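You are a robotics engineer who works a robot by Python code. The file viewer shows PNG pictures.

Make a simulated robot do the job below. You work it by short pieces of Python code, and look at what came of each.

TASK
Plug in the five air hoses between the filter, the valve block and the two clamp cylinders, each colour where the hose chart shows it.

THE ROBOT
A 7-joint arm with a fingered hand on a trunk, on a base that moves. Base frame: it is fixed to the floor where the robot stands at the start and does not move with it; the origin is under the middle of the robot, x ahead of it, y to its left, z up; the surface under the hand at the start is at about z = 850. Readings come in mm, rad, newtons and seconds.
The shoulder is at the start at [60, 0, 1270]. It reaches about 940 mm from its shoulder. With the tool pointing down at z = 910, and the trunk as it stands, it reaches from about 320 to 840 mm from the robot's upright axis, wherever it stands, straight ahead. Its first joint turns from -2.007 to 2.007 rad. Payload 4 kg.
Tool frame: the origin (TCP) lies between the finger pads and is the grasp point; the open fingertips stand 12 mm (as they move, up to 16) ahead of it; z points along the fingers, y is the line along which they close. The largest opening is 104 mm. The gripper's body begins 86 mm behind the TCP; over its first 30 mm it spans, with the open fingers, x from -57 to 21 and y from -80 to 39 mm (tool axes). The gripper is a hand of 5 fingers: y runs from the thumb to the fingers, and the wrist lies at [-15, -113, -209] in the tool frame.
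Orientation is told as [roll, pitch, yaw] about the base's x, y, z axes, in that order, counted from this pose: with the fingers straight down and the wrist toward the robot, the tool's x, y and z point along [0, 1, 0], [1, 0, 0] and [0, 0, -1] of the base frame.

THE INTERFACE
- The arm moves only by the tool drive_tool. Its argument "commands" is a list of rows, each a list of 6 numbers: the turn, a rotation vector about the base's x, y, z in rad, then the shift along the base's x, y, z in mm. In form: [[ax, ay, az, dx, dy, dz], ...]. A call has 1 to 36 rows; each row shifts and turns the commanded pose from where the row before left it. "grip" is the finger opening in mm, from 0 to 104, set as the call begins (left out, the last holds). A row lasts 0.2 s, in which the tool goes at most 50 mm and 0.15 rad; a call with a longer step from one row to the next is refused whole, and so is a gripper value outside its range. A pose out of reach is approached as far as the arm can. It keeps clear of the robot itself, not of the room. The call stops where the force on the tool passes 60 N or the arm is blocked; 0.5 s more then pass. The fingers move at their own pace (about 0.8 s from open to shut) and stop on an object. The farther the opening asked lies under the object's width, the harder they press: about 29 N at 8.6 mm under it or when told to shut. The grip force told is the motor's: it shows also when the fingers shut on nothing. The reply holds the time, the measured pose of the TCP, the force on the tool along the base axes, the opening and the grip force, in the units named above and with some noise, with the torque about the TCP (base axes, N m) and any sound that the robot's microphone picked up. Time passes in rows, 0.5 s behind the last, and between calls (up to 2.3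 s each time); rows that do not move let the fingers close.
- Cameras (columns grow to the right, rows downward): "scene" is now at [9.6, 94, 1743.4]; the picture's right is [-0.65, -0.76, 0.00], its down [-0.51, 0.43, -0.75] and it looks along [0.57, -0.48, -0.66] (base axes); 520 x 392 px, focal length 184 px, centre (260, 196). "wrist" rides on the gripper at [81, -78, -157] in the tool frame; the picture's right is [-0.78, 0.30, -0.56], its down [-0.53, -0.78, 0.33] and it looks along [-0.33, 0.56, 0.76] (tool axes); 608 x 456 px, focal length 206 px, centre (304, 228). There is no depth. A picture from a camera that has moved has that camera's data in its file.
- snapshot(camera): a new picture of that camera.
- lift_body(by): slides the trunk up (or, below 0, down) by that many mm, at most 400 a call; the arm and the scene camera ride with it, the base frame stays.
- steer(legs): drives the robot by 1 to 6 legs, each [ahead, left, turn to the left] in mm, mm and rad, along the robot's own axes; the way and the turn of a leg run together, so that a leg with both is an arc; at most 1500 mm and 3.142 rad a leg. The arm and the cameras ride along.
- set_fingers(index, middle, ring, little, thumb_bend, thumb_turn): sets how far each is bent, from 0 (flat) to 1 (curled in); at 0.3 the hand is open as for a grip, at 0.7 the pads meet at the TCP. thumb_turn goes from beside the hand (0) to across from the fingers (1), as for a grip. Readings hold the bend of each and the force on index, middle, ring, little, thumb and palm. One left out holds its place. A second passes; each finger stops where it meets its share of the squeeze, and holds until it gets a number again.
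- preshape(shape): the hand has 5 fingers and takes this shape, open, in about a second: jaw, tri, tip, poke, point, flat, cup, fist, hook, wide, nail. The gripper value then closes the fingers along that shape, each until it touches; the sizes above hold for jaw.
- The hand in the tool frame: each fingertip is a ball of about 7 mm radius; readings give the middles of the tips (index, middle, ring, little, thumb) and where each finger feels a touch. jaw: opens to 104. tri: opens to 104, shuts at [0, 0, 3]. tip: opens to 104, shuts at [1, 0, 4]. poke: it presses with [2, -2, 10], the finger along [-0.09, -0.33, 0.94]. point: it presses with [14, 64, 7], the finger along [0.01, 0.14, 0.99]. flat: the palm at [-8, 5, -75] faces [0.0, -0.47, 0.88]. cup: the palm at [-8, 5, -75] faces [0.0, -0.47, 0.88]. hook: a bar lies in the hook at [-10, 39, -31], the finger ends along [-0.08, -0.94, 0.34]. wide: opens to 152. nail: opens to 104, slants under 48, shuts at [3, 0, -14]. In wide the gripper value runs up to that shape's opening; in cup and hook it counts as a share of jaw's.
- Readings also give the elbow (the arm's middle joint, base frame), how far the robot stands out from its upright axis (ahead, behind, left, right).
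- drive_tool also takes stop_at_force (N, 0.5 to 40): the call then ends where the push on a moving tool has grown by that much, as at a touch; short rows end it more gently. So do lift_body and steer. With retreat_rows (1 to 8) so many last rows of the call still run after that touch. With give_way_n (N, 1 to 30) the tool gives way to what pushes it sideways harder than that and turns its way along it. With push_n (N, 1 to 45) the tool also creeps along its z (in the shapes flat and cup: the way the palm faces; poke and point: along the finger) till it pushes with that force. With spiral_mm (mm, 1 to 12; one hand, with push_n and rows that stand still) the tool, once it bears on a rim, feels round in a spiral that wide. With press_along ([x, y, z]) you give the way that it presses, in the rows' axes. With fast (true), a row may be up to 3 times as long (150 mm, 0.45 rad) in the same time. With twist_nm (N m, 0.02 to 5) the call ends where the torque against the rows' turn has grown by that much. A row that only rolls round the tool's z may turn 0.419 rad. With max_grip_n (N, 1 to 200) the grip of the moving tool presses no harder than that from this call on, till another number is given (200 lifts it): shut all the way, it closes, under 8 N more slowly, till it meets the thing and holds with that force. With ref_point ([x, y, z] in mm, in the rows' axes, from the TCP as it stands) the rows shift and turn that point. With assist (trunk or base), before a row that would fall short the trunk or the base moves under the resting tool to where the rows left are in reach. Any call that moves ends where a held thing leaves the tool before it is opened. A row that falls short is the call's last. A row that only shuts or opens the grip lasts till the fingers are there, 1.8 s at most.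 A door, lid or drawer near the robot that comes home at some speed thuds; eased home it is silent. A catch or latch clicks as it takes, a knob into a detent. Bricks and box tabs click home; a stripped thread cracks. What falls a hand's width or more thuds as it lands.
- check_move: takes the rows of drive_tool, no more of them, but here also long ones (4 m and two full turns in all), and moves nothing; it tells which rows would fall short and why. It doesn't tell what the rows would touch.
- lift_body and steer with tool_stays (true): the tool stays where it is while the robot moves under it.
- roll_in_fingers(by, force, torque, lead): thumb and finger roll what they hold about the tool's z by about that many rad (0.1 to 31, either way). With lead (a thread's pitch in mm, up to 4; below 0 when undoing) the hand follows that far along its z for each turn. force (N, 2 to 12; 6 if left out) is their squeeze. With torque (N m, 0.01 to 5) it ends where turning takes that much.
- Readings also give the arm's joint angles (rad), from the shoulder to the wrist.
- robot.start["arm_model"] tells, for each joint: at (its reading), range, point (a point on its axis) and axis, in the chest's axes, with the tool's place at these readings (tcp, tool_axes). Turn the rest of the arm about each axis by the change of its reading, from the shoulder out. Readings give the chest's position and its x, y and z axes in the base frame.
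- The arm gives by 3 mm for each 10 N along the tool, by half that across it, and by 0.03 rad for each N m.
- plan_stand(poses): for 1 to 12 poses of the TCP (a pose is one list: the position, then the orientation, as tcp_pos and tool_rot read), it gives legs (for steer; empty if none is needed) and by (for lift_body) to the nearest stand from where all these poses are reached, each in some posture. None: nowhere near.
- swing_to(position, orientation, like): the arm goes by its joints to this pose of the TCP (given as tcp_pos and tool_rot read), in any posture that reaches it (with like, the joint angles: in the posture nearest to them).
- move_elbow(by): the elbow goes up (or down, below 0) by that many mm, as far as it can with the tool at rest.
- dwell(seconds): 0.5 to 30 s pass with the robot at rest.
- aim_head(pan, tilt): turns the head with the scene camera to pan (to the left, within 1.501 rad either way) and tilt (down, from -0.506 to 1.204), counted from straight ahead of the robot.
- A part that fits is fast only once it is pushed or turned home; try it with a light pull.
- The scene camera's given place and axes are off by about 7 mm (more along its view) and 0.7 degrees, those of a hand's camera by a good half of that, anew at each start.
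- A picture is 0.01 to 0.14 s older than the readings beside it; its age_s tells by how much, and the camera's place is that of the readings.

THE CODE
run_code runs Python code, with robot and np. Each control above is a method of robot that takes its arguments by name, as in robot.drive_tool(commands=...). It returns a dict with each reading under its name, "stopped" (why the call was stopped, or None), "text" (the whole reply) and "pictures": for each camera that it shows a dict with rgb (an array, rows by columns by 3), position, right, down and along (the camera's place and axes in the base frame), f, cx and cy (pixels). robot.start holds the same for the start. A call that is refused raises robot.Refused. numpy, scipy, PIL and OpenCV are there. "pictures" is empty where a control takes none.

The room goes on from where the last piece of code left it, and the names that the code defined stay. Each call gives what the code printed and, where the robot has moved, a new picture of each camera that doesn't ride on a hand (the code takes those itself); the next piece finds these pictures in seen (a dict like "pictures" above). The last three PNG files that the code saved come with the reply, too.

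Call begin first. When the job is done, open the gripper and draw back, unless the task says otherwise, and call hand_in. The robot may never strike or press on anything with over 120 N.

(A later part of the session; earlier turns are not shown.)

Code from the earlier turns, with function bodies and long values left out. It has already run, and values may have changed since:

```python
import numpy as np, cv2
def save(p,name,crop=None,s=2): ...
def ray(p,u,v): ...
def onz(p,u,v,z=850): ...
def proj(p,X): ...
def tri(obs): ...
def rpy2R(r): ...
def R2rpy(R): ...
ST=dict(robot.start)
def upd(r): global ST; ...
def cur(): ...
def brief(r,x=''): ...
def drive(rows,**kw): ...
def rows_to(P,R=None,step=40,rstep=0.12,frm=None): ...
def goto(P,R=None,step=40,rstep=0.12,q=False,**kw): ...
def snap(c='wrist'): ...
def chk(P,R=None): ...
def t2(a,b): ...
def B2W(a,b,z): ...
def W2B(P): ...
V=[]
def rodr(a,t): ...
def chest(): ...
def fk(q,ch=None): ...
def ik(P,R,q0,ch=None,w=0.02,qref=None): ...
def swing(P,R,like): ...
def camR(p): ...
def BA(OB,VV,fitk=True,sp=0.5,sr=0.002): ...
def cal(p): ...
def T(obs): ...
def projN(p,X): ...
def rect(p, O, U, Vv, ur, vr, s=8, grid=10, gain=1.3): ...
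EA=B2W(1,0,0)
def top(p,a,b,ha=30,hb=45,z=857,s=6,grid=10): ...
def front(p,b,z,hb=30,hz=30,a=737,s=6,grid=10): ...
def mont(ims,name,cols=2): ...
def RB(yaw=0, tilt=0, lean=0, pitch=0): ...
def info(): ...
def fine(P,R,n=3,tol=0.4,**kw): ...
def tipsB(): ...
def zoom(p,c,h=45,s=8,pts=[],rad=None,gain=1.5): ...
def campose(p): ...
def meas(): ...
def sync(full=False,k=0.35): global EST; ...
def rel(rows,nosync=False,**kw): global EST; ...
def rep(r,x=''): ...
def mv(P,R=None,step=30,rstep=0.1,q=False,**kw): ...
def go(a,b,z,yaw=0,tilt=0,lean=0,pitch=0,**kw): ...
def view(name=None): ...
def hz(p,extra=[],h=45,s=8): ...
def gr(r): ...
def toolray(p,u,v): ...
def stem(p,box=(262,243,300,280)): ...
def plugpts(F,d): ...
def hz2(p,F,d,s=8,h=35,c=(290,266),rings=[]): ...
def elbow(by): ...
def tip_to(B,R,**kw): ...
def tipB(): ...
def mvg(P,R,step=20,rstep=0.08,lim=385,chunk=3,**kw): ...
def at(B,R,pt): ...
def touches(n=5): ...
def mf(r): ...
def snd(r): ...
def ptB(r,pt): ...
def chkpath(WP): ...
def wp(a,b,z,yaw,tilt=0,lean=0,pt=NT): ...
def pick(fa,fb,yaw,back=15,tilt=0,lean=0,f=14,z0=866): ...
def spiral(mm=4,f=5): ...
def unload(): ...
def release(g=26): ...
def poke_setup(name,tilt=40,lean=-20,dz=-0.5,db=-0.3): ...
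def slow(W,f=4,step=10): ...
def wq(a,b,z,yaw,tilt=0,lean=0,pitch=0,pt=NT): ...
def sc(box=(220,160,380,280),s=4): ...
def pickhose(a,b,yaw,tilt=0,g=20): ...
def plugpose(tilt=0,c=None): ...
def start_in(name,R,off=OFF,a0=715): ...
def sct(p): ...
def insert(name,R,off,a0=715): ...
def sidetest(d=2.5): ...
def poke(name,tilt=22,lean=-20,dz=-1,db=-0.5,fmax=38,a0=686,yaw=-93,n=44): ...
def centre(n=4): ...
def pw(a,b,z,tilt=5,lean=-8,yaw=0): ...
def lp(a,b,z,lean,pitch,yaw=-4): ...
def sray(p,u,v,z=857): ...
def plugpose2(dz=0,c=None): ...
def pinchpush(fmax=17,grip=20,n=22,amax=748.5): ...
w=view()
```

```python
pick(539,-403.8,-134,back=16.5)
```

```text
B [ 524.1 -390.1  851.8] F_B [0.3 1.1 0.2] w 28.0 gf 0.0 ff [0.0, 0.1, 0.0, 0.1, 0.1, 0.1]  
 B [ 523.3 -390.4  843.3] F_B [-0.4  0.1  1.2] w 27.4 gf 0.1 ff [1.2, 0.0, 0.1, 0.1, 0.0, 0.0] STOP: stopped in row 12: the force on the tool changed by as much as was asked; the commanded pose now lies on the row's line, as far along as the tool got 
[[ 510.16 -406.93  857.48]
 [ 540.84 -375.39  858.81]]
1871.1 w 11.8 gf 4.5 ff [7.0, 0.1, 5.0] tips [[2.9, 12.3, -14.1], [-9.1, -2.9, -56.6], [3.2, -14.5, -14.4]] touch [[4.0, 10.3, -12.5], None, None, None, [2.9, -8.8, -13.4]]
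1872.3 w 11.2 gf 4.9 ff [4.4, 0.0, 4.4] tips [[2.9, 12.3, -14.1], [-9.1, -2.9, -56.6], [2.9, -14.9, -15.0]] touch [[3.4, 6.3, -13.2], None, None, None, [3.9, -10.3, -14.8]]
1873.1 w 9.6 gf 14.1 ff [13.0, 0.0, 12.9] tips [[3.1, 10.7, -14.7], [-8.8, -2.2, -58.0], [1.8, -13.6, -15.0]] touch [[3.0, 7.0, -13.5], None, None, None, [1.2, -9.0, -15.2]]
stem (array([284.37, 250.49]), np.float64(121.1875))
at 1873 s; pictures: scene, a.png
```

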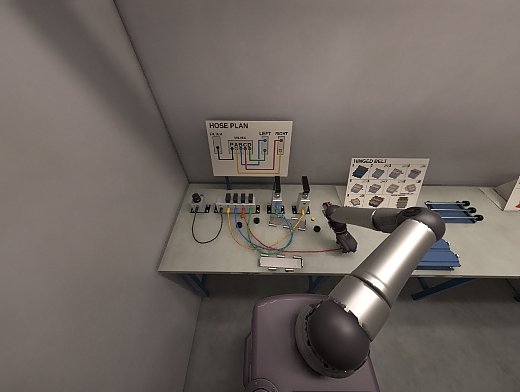

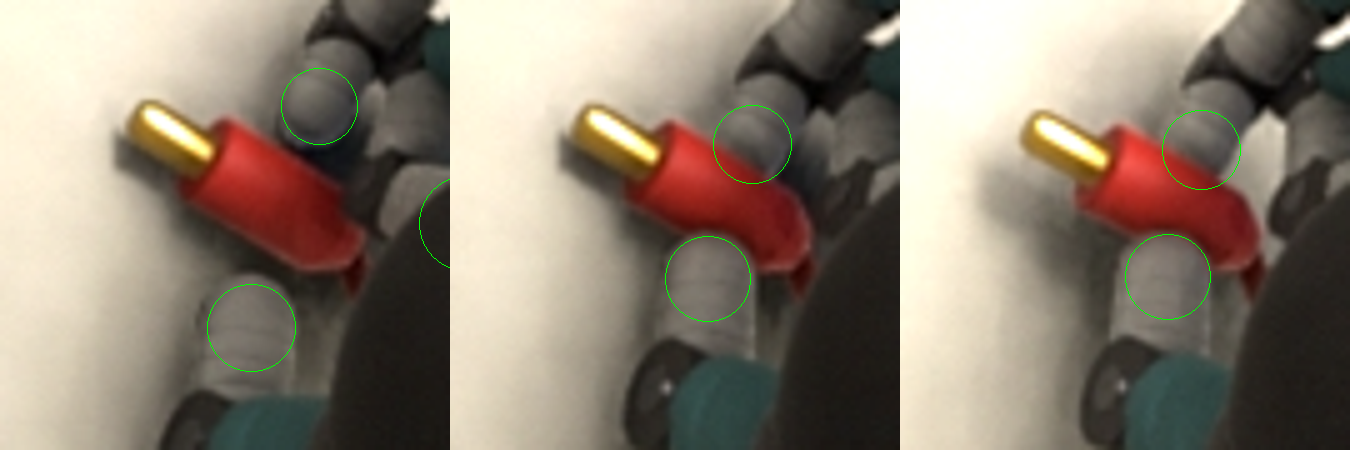

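```python
mvg(*wp(528,-385,910,-132),step=10)
mvg(*wp(580,-310,965,-110),step=12); gr(ST)
mvg(*wq(645,-225,970,-93,0,0,0),step=12); gr(ST)
slow(wq(680,-206,958,-92,0,0,0),f=4,step=8); info()
mid,X,ax,p=plugpose2(0); tipT=X+7*ax; print(tipT,tipB())
save(p,'b.png'); hz2(p,X-7*ax,ax,s=10,h=35,c=(285,256)).save('a.png')
```

```text
B [ 524.1 -382.4  894.9] F_B [ 0.2 -0.4  0.3] w 9.6 gf 13.6 ff [13.2, 0.0, 0.0, 0.0, 13.1, 0.0]  
  B [ 524.07 -382.42  894.9 ] q [ 0.88  1.35  0.75  1.54  1.67 -1.4  -0.29] elbow [ 363. -385. 1353.] wrist [ 590. -287. 1103.]
 B [ 577.5 -309.   948.9] F_B [-0.1 -1.3 -0.8] w 9.6 gf 14.1 ff [13.1, 0.0, 0.1, 0.1, 13.0, 0.1]  
  B [ 577.46 -309.01  948.9 ] q [ 0.76  1.24  0.84  1.64  1.6  -1.42 -0.45] elbow [ 385. -350. 1388.] wrist [ 602. -197. 1160.]
1879.7 w 9.6 gf 14.1 ff [13.1, 0.0, 13.0] tips [[3.1, 10.7, -14.7], [-8.8, -2.2, -58.0], [2.6, -13.9, -15.1]] touch [[2.7, 6.8, -14.1], None, None, None, [2.2, -8.1, -15.4]]
 B [ 643.6 -226.   954.3] F_B [ 0.9 -0.2 -0.1] w 9.4 gf 14.7 ff [13.1, 0.0, 0.0, 0.0, 13.0, 0.1]  
  B [ 643.63 -225.96  954.3 ] q [ 0.55  1.27  0.86  1.54  1.54 -1.41 -0.59] elbow [ 429. -299. 1378.] wrist [ 634. -112. 1164.]
1883.6 w 9.4 gf 14.7 ff [13.1, 0.0, 13.0] tips [[3.1, 10.7, -14.7], [-8.8, -2.2, -58.0], [2.6, -13.9, -15.1]] touch [[2.9, 6.5, -14.5], None, None, None, [2.3, -8.4, -15.5]]
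 B [ 676.6 -206.9  943.3] F_B [-0.3 -0.4 -0.4] w 9.3 gf 14.0 ff [13.5, 0.0, 0.0, 0.1, 13.4, 0.0]  
  B [ 676.62 -206.94  943.3 ] q [ 0.47  1.33  0.86  1.4   1.54 -1.44 -0.65] elbow [ 450. -279. 1357.] wrist [ 666.  -93. 1154.]
touch [[3.0, 6.9, -14.3], [3.1, -8.9, -14.6]] px [283.05 249.09] dist 24.2 ax [ 1.   -0.06  0.  ] axB [ 1.    0.03 -0.  ]
[ 34.17  -2.93 -14.45] [ 710.89 -204.78  958.07]
at 1888 s; pictures: scene, b.png, a.png
```

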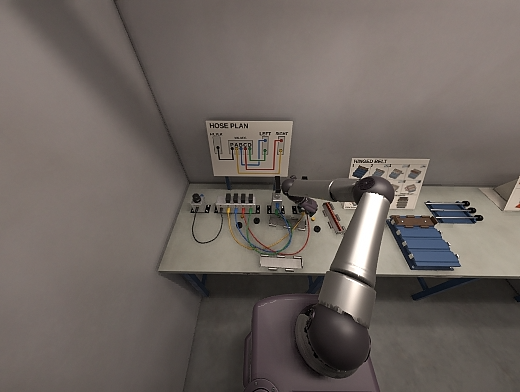

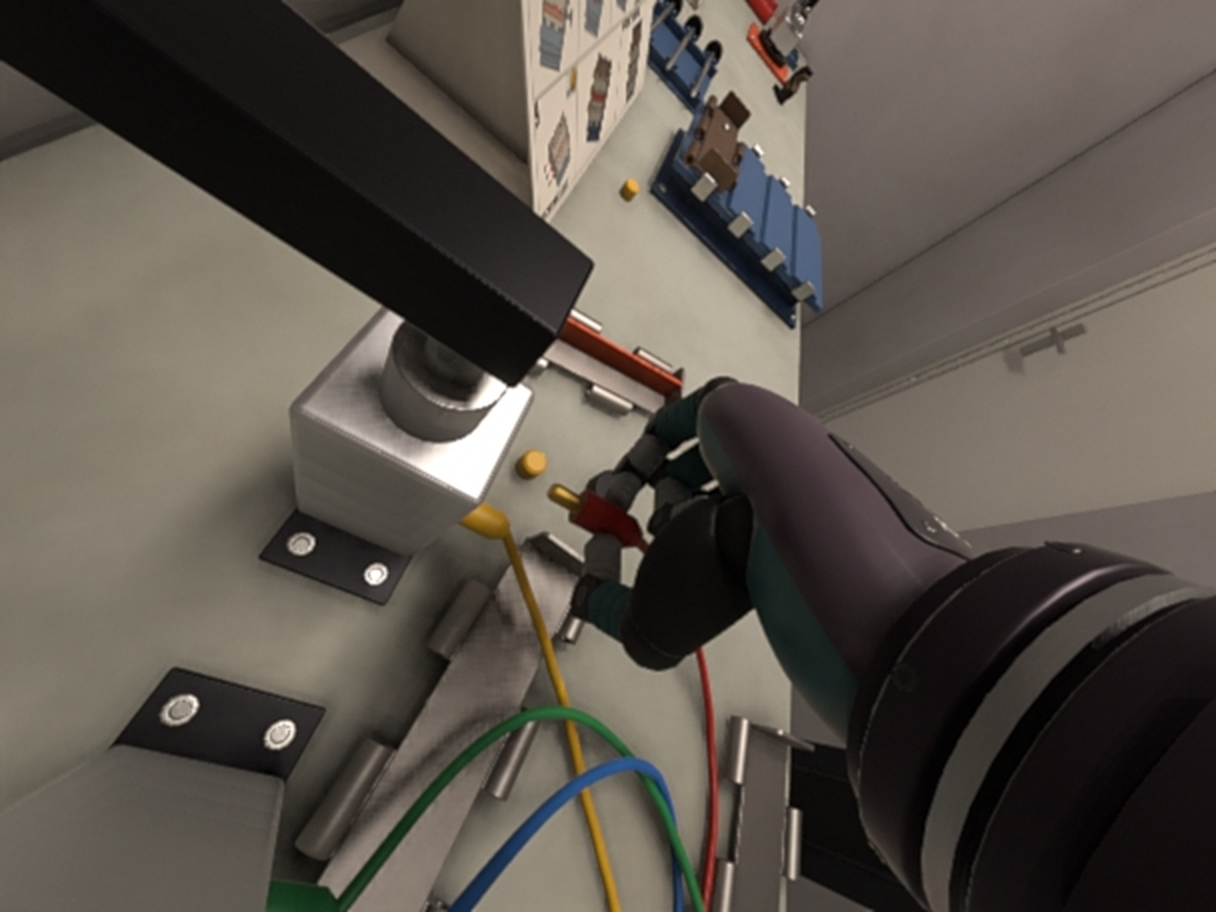

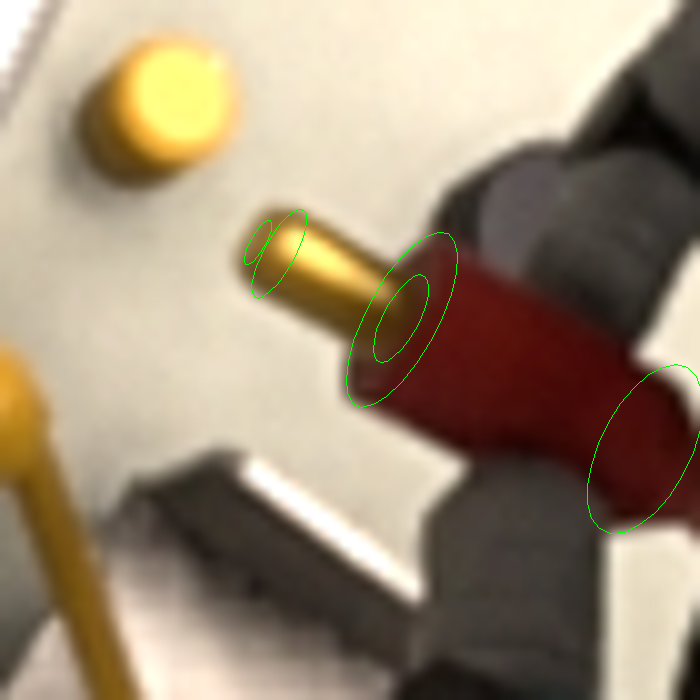

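```python
R=RB(-93,0,0,0)
r=start_in('Ru',R,np.array([0,0.3,-0.4]),a0=720); gr(r)
if tipB()[0]<740.0: sidetest(2)
```

```text
B [ 694.2 -207.4  933.4] F_B [ 0.4 -1.3  0.4] w 9.2 gf 13.7 ff [13.5, 0.0, 0.1, 0.0, 13.4, 0.0]  
 B [ 705.3 -205.9  935.3] F_B [-1.8 -1.4 -1.1] w 9.5 gf 14.0 ff [13.6, 0.0, 0.1, 0.1, 13.3, 0.0] STOP: stopped in row 12: the force on the tool changed by as much as was asked; the commanded pose now lies on the row's line, as far along as the tool got 
tip [ 739.1  -205.74  950.71] aim [ 736.23 -206.02  949.13]
1892.6 w 9.5 gf 14.0 ff [13.6, 0.0, 13.3] tips [[3.1, 10.7, -14.7], [-8.8, -2.2, -58.0], [2.2, -14.9, -14.7]] touch [[2.9, 6.9, -14.2], None, None, None, [2.0, -9.7, -14.5]]
b 1 F [-0.9 -0.8  0.2] T [-0.    0.01 -0.04] tip [ 739.2 -204.9  949.3] [3.5, 6.9, -14.7] [2.3, -8.8, -15.0] 14.8 13.8
b -2 F [-1.7  0.5 -0. ] T [-0.03 -0.01  0.01] tip [ 740.4 -207.   948.9] [2.8, 6.9, -14.4] [2.2, -9.7, -14.7] 14.6 15.4
b 1 F [-1.3 -0.2 -0.4] T [ 0.03 -0.06 -0.02] tip [ 739.4 -205.6  949.3] [3.9, 7.3, -14.3] [3.0, -9.7, -15.0] 14.1 14.2
z 1 F [-1.   0.2 -0.5] T [-0.02 -0.01  0.  ] tip [ 739.3 -205.   951.1] [3.6, 6.8, -13.7] [3.1, -9.2, -14.4] 14.0 14.0
z -2 F [-1.2  0.8  0.6] T [ 0.01 -0.04  0.  ] tip [ 737.7 -205.4  947.6] [3.6, 6.6, -13.3] [3.2, -9.3, -14.5] 13.9 14.8
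z 1 F [-1.2  0.4 -0.1] T [ 0.   -0.01  0.02] tip [ 739.1 -205.5  949.1] [2.1, 6.9, -14.5] [3.7, -9.2, -14.8] 14.1 14.4
at 1899 s; pictures: scene
```

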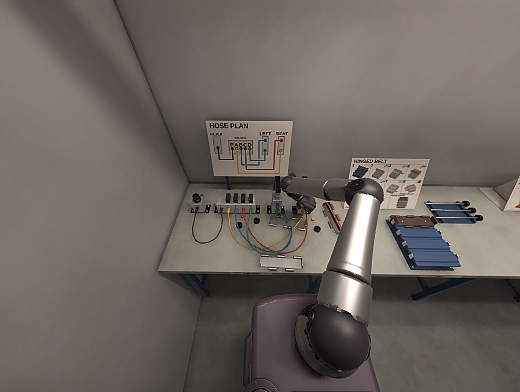

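```python
r=pinchpush(fmax=17.5,amax=750); got=bool(snd(r)); unload(); print(got)
```

```text
0 tip [ 739.6 -205.1  948.2] F [-3.5 -0.2 -0.3] T [-0.01 -0.04 -0.06] w 8.5 [18.3, 0.1, 0.1, 0.0, 18.0, 0.1] [[2.9, 6.9, -14.2], [3.6, -9.2, -14.5]] [] 
1 tip [ 741.4 -205.5  949.1] F [-5.3 -0.2 -0.3] T [ 0.01 -0.09 -0.02] w 8.5 [18.2, 0.0, 0.0, 0.0, 17.7, 0.1] [[3.1, 8.0, -14.6], [2.5, -8.8, -14.8]] [] 
2 tip [ 741.6 -205.9  948.9] F [-5.8 -0.8 -0.3] T [ 0.01 -0.07  0.  ] w 8.5 [18.1, 0.0, 0.0, 0.0, 17.8, 0.0] [[3.4, 7.1, -13.8], [1.8, -8.8, -14.6]] [] 
3 tip [ 743.1 -205.4  949.6] F [-3.9  0.1 -0.2] T [-0.01 -0.05 -0.03] w 8.5 [18.1, 0.0, 0.0, 0.1, 18.0, 0.1] [[3.2, 6.6, -14.3], [2.5, -8.3, -14.6]] [] 
4 tip [ 743.6 -205.3  949.7] F [-4.8  0.1  0.1] T [ 0.01 -0.09 -0.04] w 8.5 [18.1, 0.0, 0.1, 0.0, 17.9, 0.0] [[3.2, 8.1, -14.2], [1.5, -8.7, -15.0]] [] 
5 tip [ 744.3 -205.9  948.8] F [-6.5 -0.5 -0.1] T [-0.01 -0.06  0.  ] w 8.5 [18.2, 0.1, 0.1, 0.0, 17.6, 0.0] [[3.3, 7.1, -13.9], [2.3, -9.3, -14.8]] [] 
6 tip [ 744.2 -206.4  948. ] F [-8.6 -0.1  0.1] T [ 0.01 -0.11 -0.04] w 8.9 [18.8, 0.1, 0.0, 0.0, 18.5, 0.0] [[3.8, 6.9, -13.6], [1.7, -8.4, -14.5]] [] 
7 tip [ 744.7 -206.3  947.8] F [-10.6  -0.6   0.6] T [ 0.05 -0.19 -0.02] w 8.9 [18.8, 0.1, 0.0, 0.1, 18.5, 0.1] [[3.9, 6.4, -14.1], [2.7, -9.2, -14.8]] [] 
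8 tip [ 745.1 -207.6  949.1] F [-12.9   0.   -0.1] T [-0.04 -0.21  0.03] w 8.8 [18.0, 0.0, 0.0, 0.0, 18.7, 0.1] [[3.7, 7.3, -14.2], [2.7, -8.9, -14.7]] [] 
9 tip [ 747.1 -206.1  948.7] F [-15.3  -0.2   0.6] T [ 0.02 -0.19  0.  ] w 8.8 [18.3, 0.1, 0.1, 0.0, 18.3, 0.1] [[3.7, 6.6, -13.2], [2.2, -8.8, -15.1]] [] 
10 tip [ 747.2 -206.   948.7] F [-15.1  -0.4   1.1] T [ 0.02 -0.24 -0.03] w 8.8 [18.2, 0.0, 0.0, 0.0, 18.2, 0.1] [[4.3, 7.0, -13.5], [1.9, -9.0, -15.0]] [] 
11 tip [ 747.4 -205.3  948.2] F [-17.2   0.6  -0. ] T [-0.02 -0.25  0.06] w 8.3 [18.3, 0.0, 0.1, 0.0, 19.4, 0.1] [[2.6, 6.5, -13.6], [1.9, -8.9, -15.1]] [] 
12 tip [ 749.9 -205.3  949.1] F [-13.    1.2   1. ] T [ 0.01 -0.17  0.04] w 9.0 [18.4, 0.0, 0.1, 0.0, 19.4, 0.0] [[2.9, 6.9, -13.6], [2.8, -8.4, -14.3]] ['heard: snap'] 
unloaded [ 0.98  1.13 -0.23] tip [ 748.29 -205.31  947.87]
True
at 1914 s; pictures: scene
```

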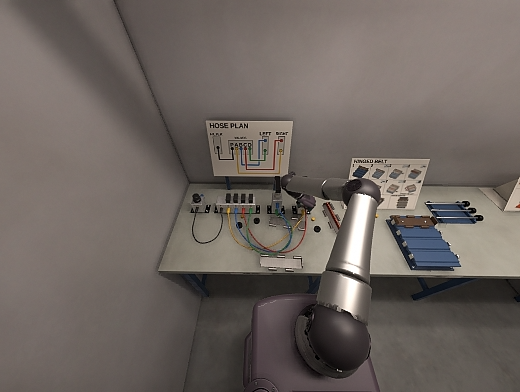

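```python
for i in range(4):
    r=rel([[0,0,0,*(-EA*1.2)]]+[[0]*6]*3,nosync=True); F=mf(r); print(ptB(r,tipT).round(1),F.round(1),snd(r))
    if F[0]>5: break
r=rel([[0,0,0,*(EA*F[0]/2.4)]]+[[0]*6]*3,nosync=True); print(mf(r))
release(24)
mvg(*wq(655,-206,1000,-90,0,0,0),step=10)
w1=view('b.png'); print(W2B(w1['position']))
mont([top(w1,720,-206,25,22,z=949,s=10,grid=5),top(w1,720,-206,25,22,z=889,s=10,grid=5),top(w1,720,-56,25,22,z=949,s=10,grid=5),top(w1,720,-56,25,22,z=889,s=10,grid=5)],'a.png',4)
```

```text
[ 747.8 -205.4  948.3] [ 4.4  2.6 -0.3] []
[ 747.7 -205.   950.1] [ 7.5  2.2 -1. ] []
[ 1.79  1.54 -0.98]
 B [ 713.9 -207.3  934.5] F_B [-0.1  0.1 -0.2] w 24.8 gf 0.2 ff [0.0, 0.0, 0.1, 0.0, 0.1, 0.0]  
 B [ 708.8 -206.9  974.5] F_B [-0.1  0.3  0.2] w 24.8 gf 0.1 ff [0.0, 0.1, 0.0, 0.0, 0.0, 0.1]  
 B [ 651.8 -207.1  985.3] F_B [ 0.6 -0.2 -0.1] w 24.8 gf 0.1 ff [0.1, 0.0, 0.0, 0.0, 0.1, 0.0]  
  B [ 651.81 -207.06  985.3 ] q [ 0.53  1.21  0.89  1.56  1.57 -1.43 -0.64] elbow [ 426. -292. 1399.] wrist [ 635.  -93. 1195.]
[ 732.33 -128.96 1143.04]
at 1923 s; pictures: scene, b.png, a.png
```

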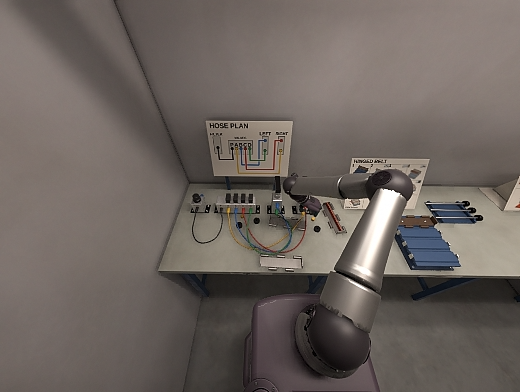

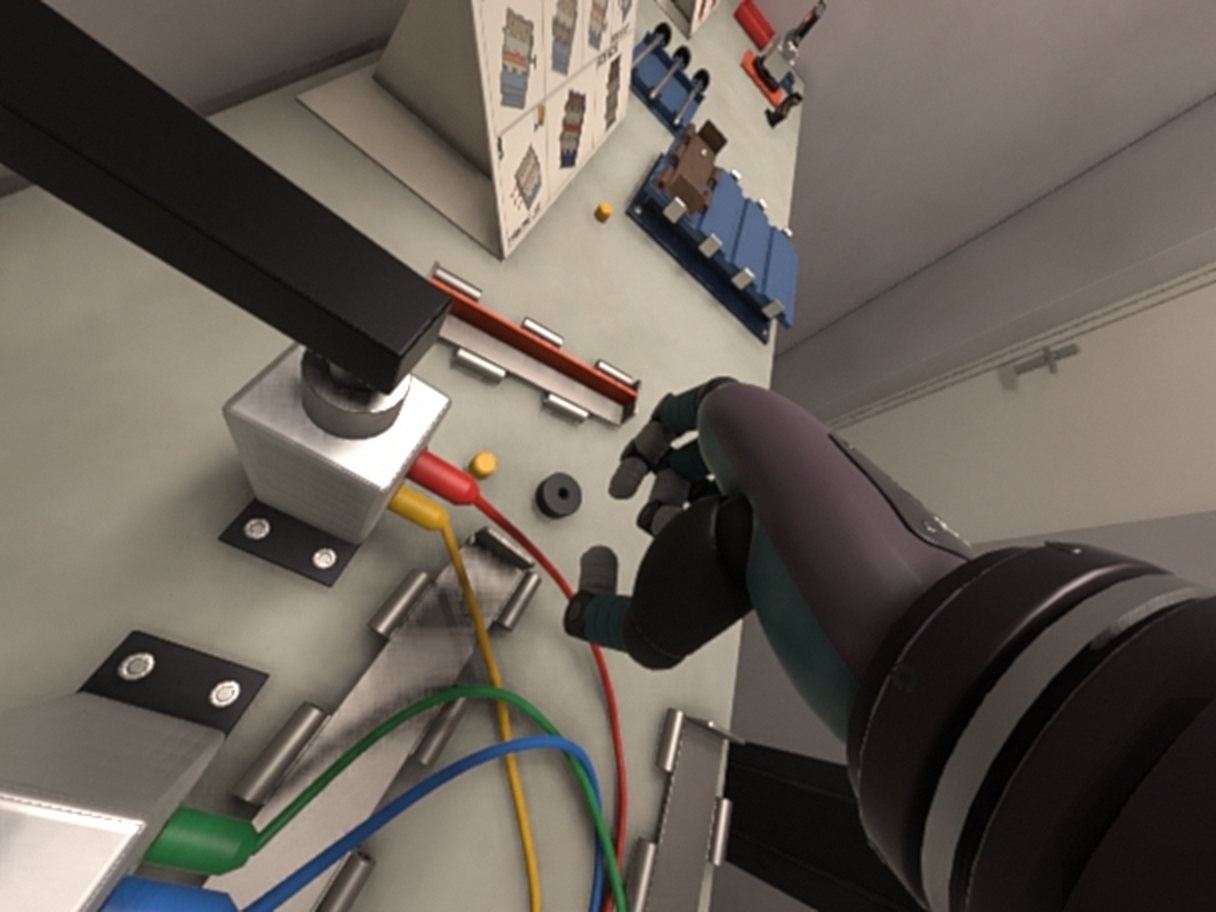

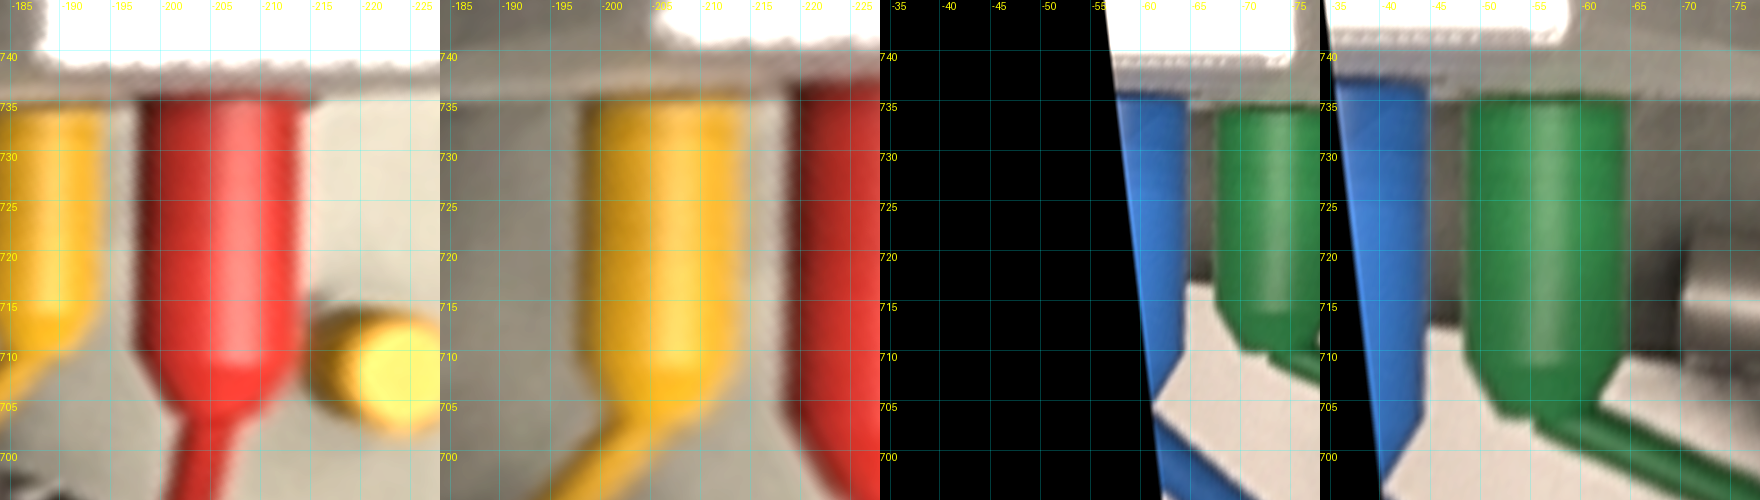

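```python
mvg(*wq(620,-170,1030,-90,0,0,0),step=15)
r=upd(robot.steer(legs=[[0,240,0]])); sync(True); print(r['stopped'],W2B([*ST['robot x, y, heading'][:2],0]))
mvg(*wq(650,130,1010,-90,0,-10,0),step=15)
w2=view('b.png'); print(W2B(w2['position']))
mvg(*wq(650,300,1020,-90,0,-10,0),step=15)
w3=view('c.png'); print(W2B(w3['position']))
mont([top(w2,720,174,25,110,z=900,s=6,grid=10),top(w3,720,326,25,110,z=902,s=6,grid=10)],'a.png',1)
```

```text
B [ 616.3 -169.  1013.9] F_B [-0.1 -0.7  0.3] w 24.8 gf 0.0 ff [0.0, 0.0, 0.1, 0.0, 0.1, 0.0]  
  B [ 616.28 -168.98 1013.9 ] q [ 0.52  1.13  0.96  1.69  1.63 -1.5  -0.54] elbow [ 418. -279. 1426.] wrist [ 600.  -56. 1224.]
None [ 82.65 114.94   0.  ]
 B [644.6 131.  994.9] F_B [-0.2  0.1 -0.3] w 24.8 gf 0.0 ff [0.0, 0.1, 0.0, 0.0, 0.1, 0.0]  
  B [644.63 131.04 994.9 ] q [ 0.47  1.22  1.01  1.56  1.69 -1.43 -0.58] elbow [ 434.  -30. 1396.] wrist [ 629.  207. 1221.]
[ 726.85  180.84 1163.53]
 B [ 647.5  302.3 1005.2] F_B [ 0.1 -0.2 -0.5] w 24.8 gf 0.1 ff [0.0, 0.0, 0.1, 0.0, 0.0, 0.1]  
  B [ 647.52  302.33 1005.2 ] q [ 0.08  1.3   1.05  1.31  1.78 -1.59 -0.45] elbow [ 477.   91. 1369.] wrist [ 632.  378. 1232.]
[ 728.15  351.37 1173.72]
at 1936 s; pictures: scene, b.png, c.png, a.png
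```

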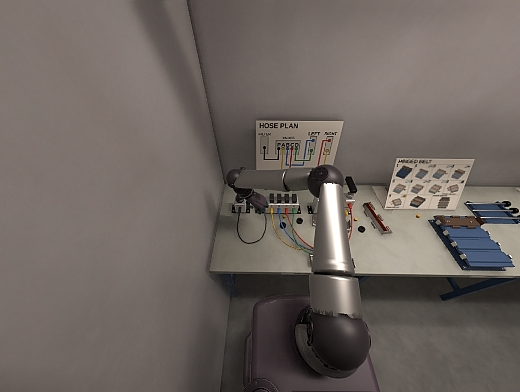

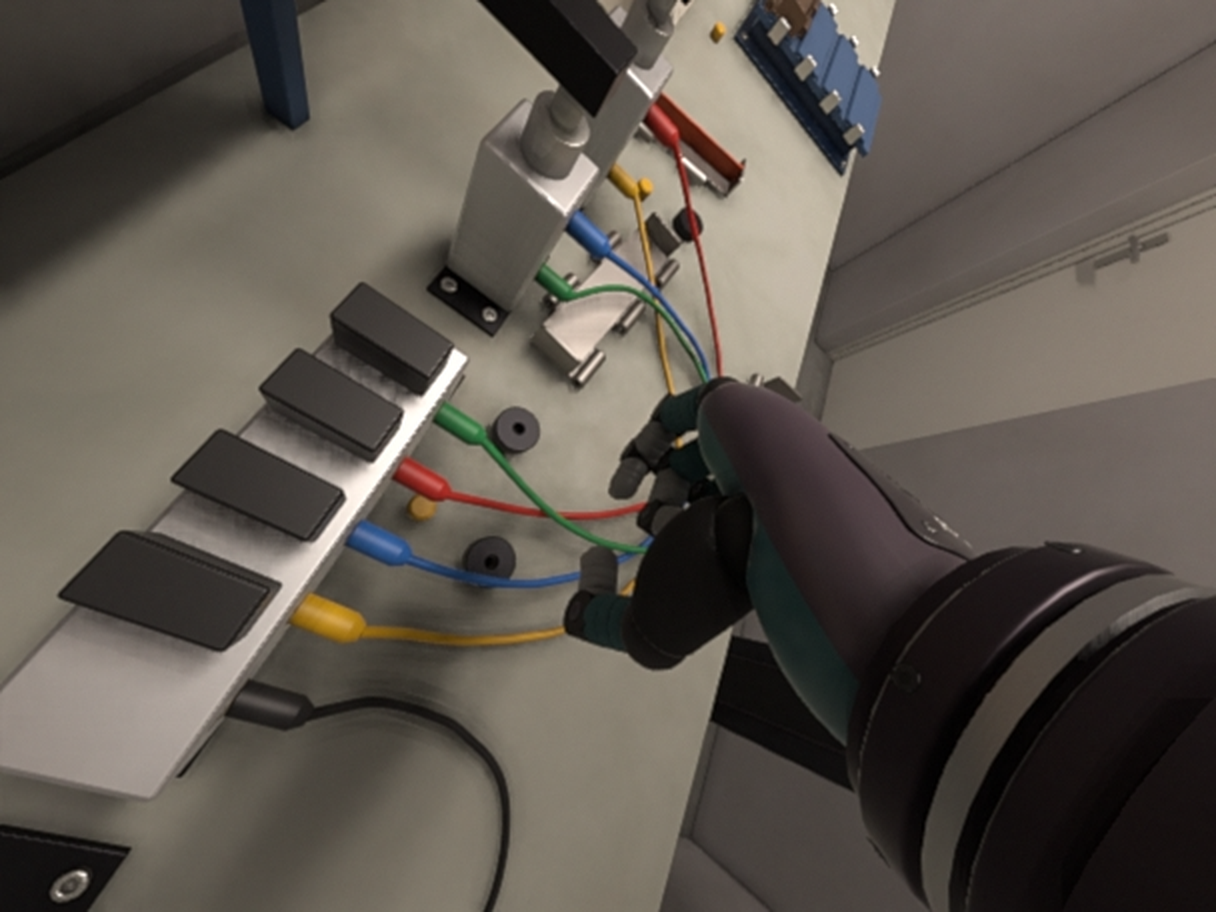

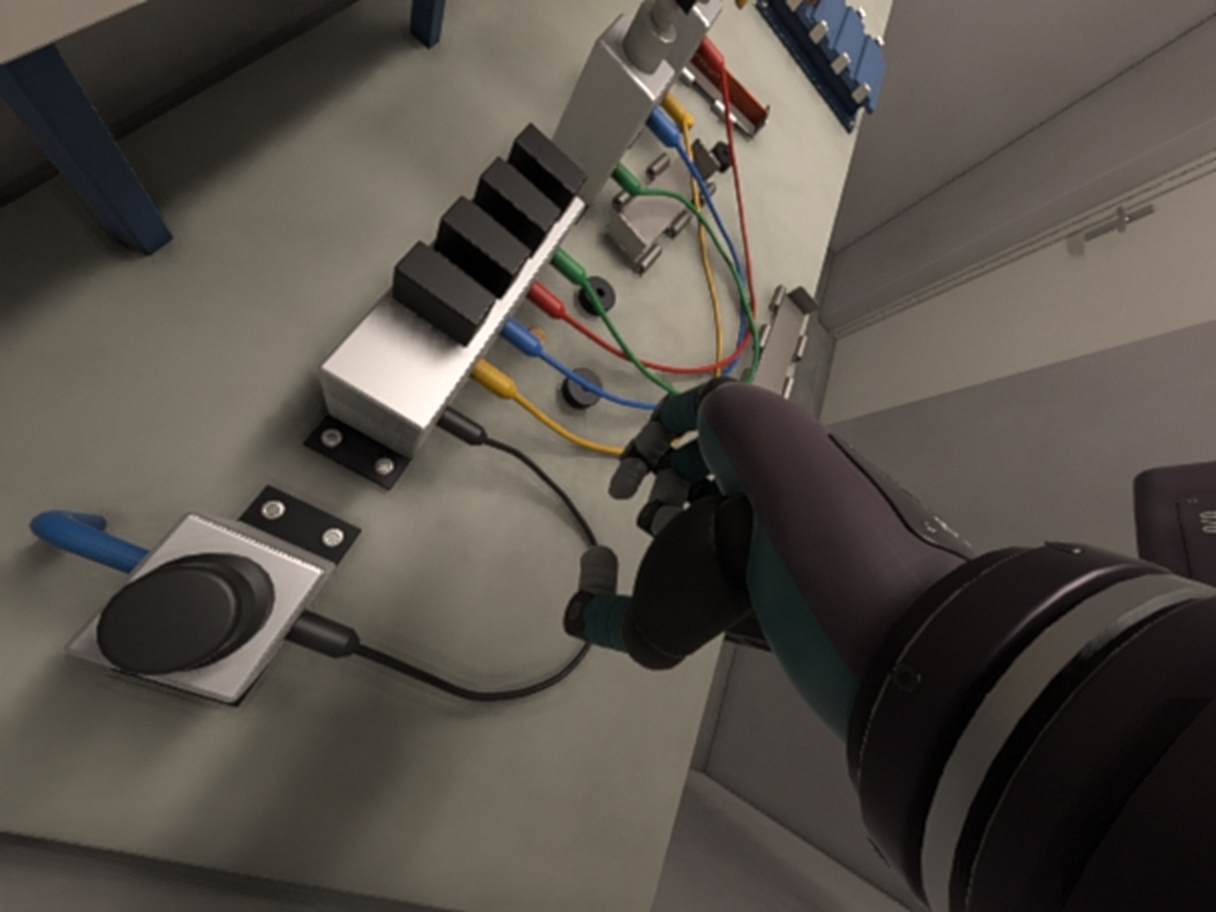

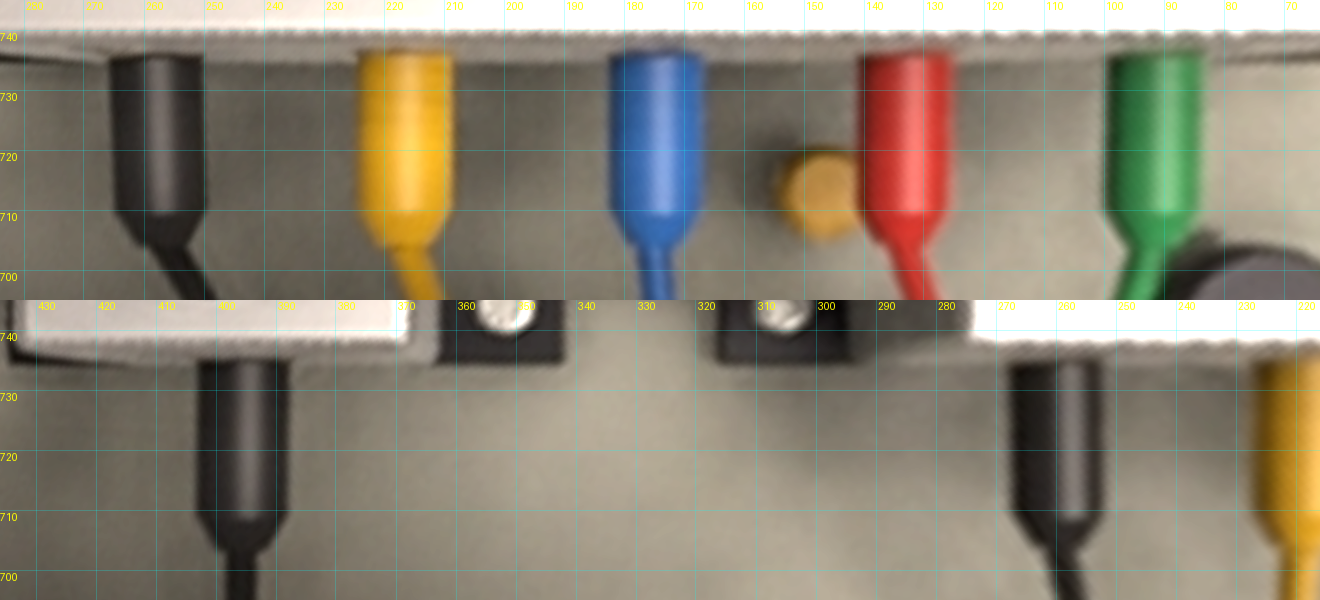

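```python
mvg(*wq(580,160,1080,-70,0,0,0),step=18)
rel([[0]*6]*3,grip=104,max_grip_n=200)
mvg(*wq(540,20,1120,-45,5,0,0),step=18)
wa=view('c.png')
mvg(*wq(500,-80,1120,-25,5,10,0),step=18)
wb=view('b.png')
mont([top(V[8],590,-80,190,290,z=855,s=2,grid=50),top(wa,590,-80,190,290,z=855,s=2,grid=50)],'a.png',1)
print(ST['width'])
```

```text
B [ 577.1  159.3 1066.8] F_B [-0.2 -0.2  0.1] w 24.8 gf 0.1 ff [0.0, 0.0, 0.1, 0.0, 0.1, 0.0]  
  B [ 577.14  159.32 1066.8 ] q [ 0.45  0.99  1.09  1.9   1.63 -1.5  -0.61] elbow [ 406.   -9. 1468.] wrist [ 524.  260. 1276.]
 B [ 538.    16.6 1103.6] F_B [ 0.3 -0.5 -0.3] w 97.7 gf 0.1 ff [0.1, 0.0, 0.1, 0.0, 0.0, 0.1]  
  B [ 537.96   16.65 1103.6 ] q [ 1.2   0.77  1.27  2.27  1.32 -0.96 -1.08] elbow [ 229. -111. 1529.] wrist [ 433.   73. 1312.]
 B [ 503.   -83.4 1106.1] F_B [-0.6 -0.   0.1] w 97.7 gf 0.1 ff [0.0, 0.0, 0.0, 0.1, 0.0, 0.1]  
  B [ 502.97  -83.43 1106.1 ] q [ 1.74  0.82  1.26  2.35  0.77 -0.5  -1.33] elbow [  98. -139. 1514.] wrist [ 353.  -51. 1290.]
97.7
at 1957 s; pictures: scene, c.png, b.png, a.png
```

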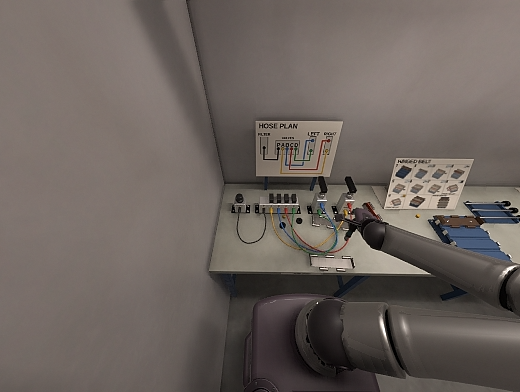

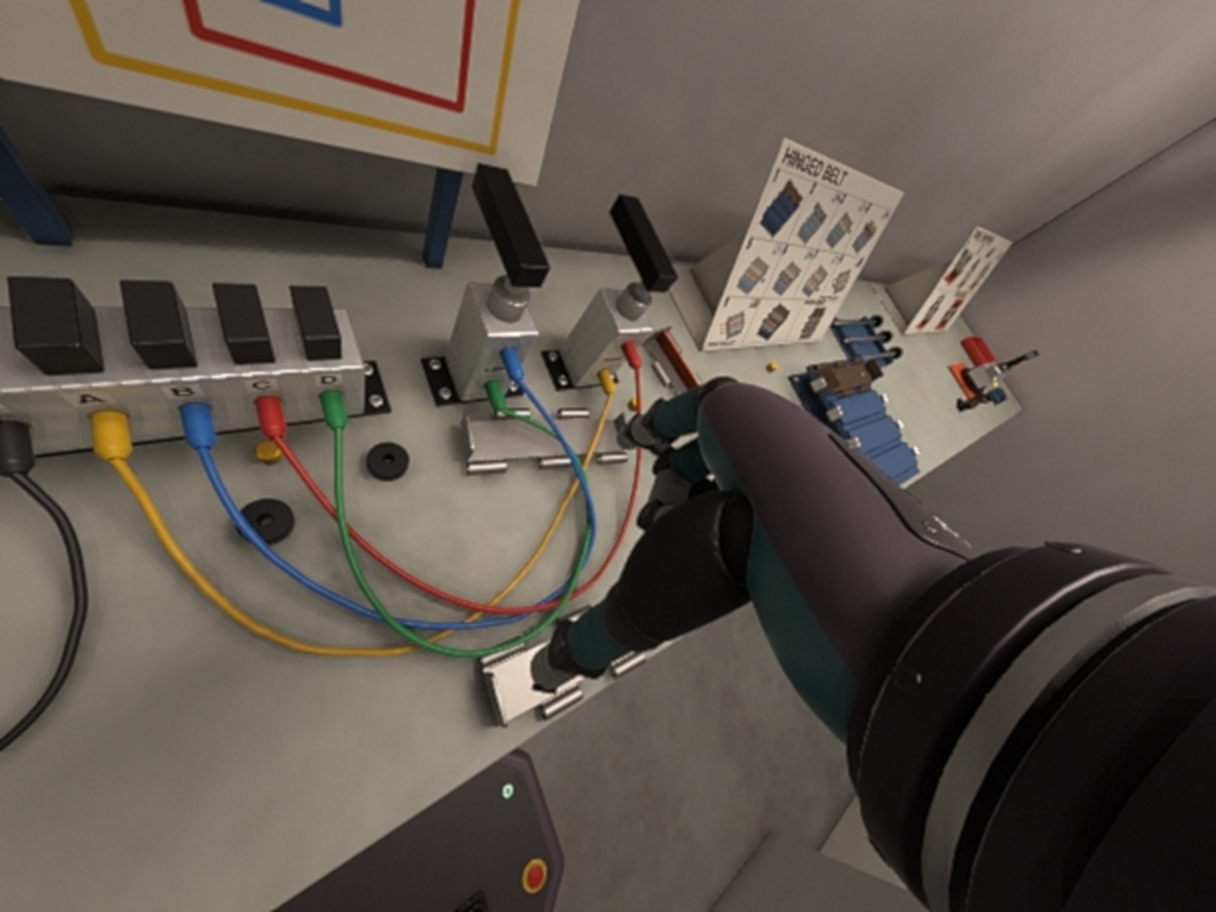

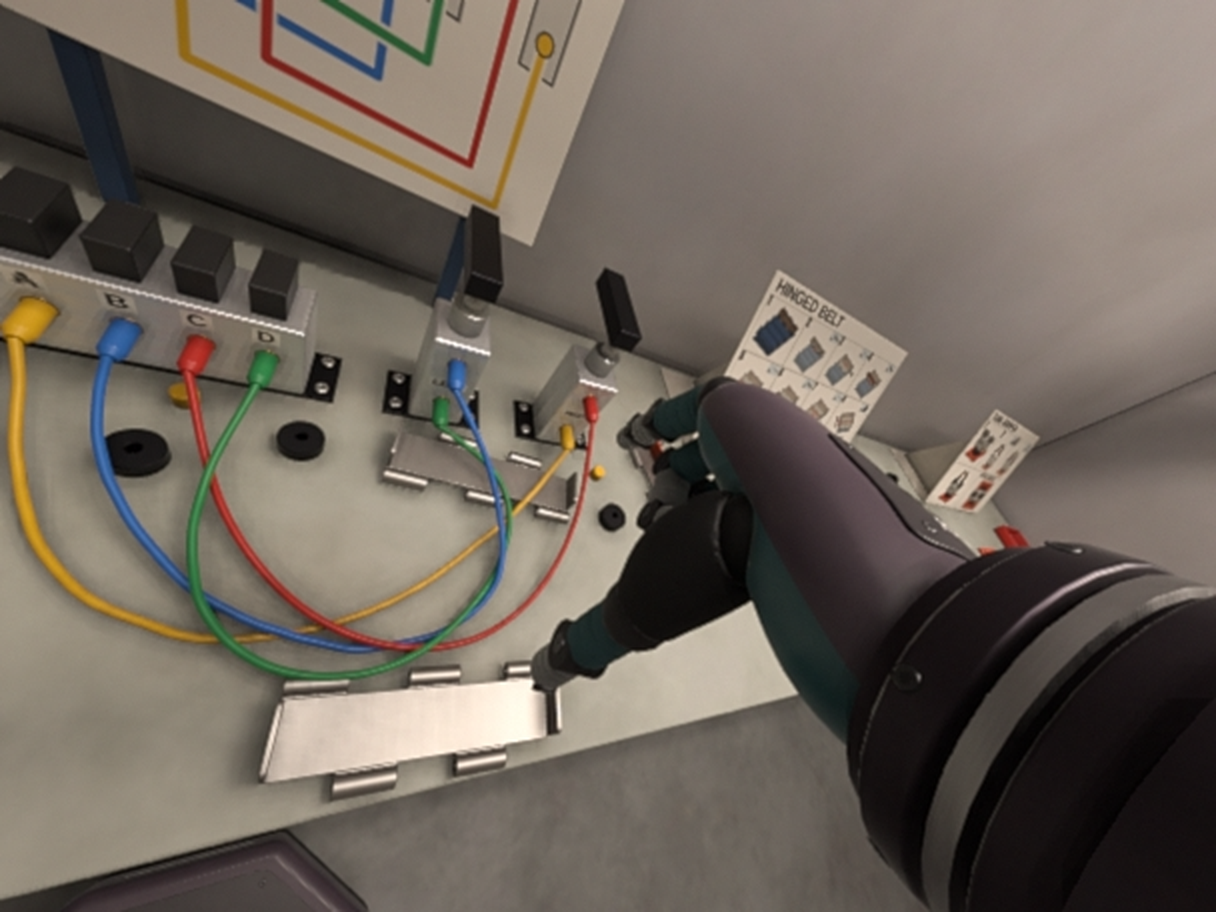

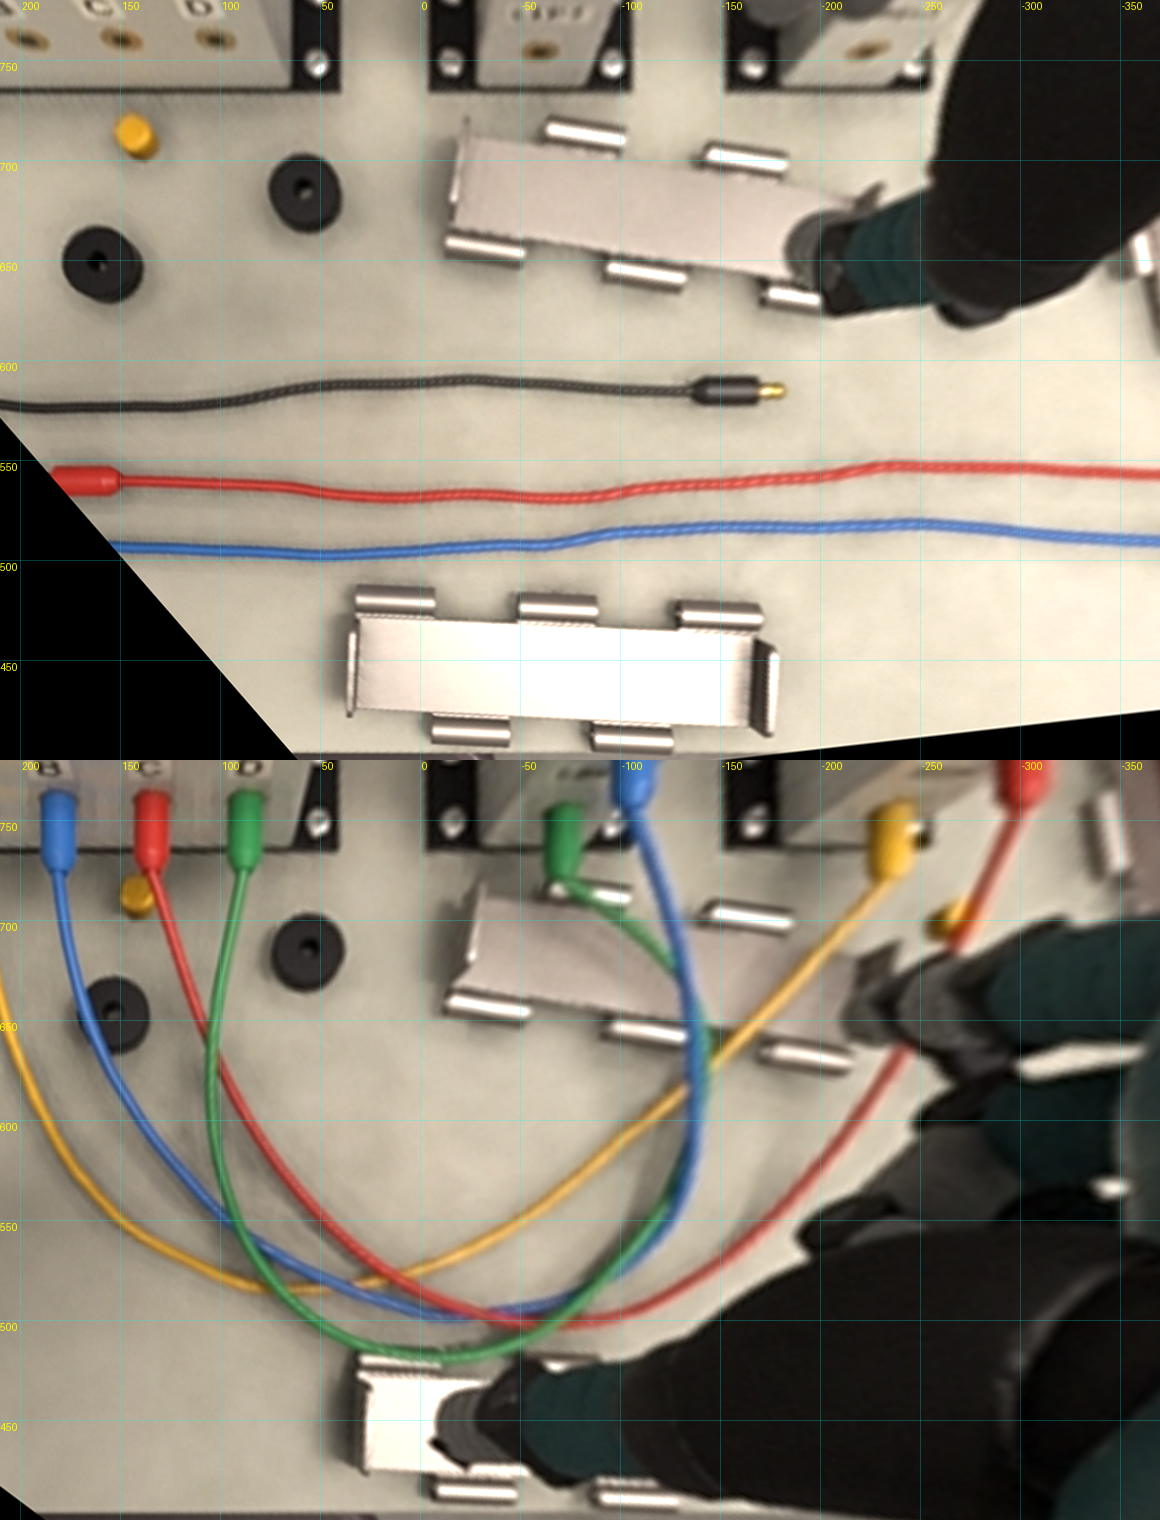

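```python
r=upd(robot.steer(legs=[[-150,0,0]])); sync(True); print(r['stopped']); upd(robot.dwell(seconds=2)); info()
p=snap('scene'); zoom(p,(295,190),80,6).save('a.png'); print(ST['width'],ST['finger forces'])
```

```text
None
  B [ 349.97  -84.86 1105.4 ] q [ 1.74  0.83  1.26  2.35  0.77 -0.5  -1.33] elbow [ -56. -139. 1513.] wrist [ 201.  -52. 1290.]
97.7 [0.1, 0.0, 0.0, 0.0, 0.0, 0.1]
at 1963 s; pictures: scene, a.png
```

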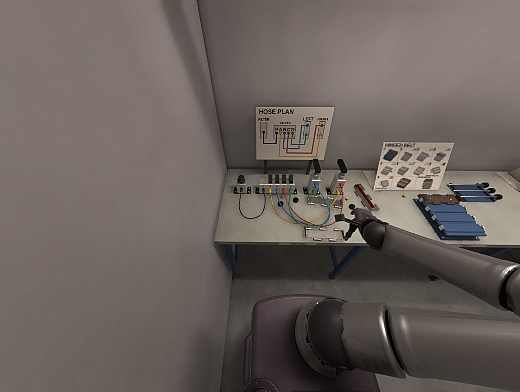

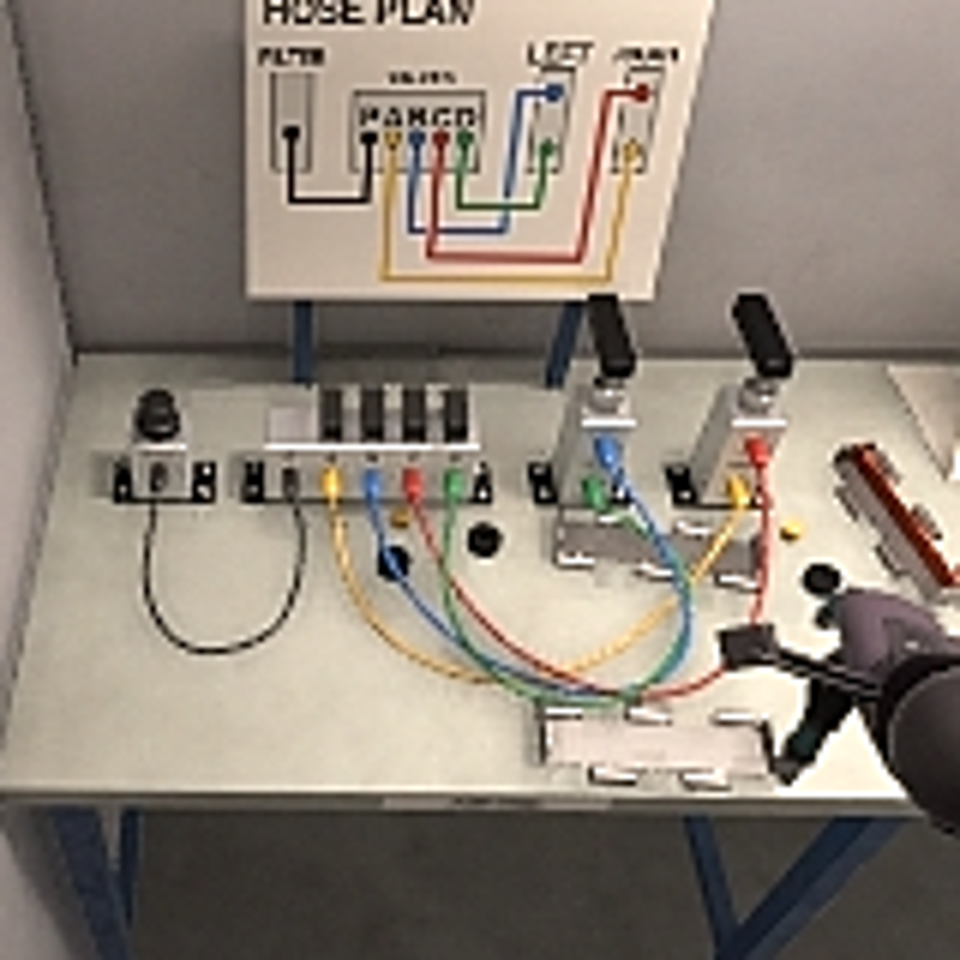

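Request:
hand_in()

```text
Handed in.
```

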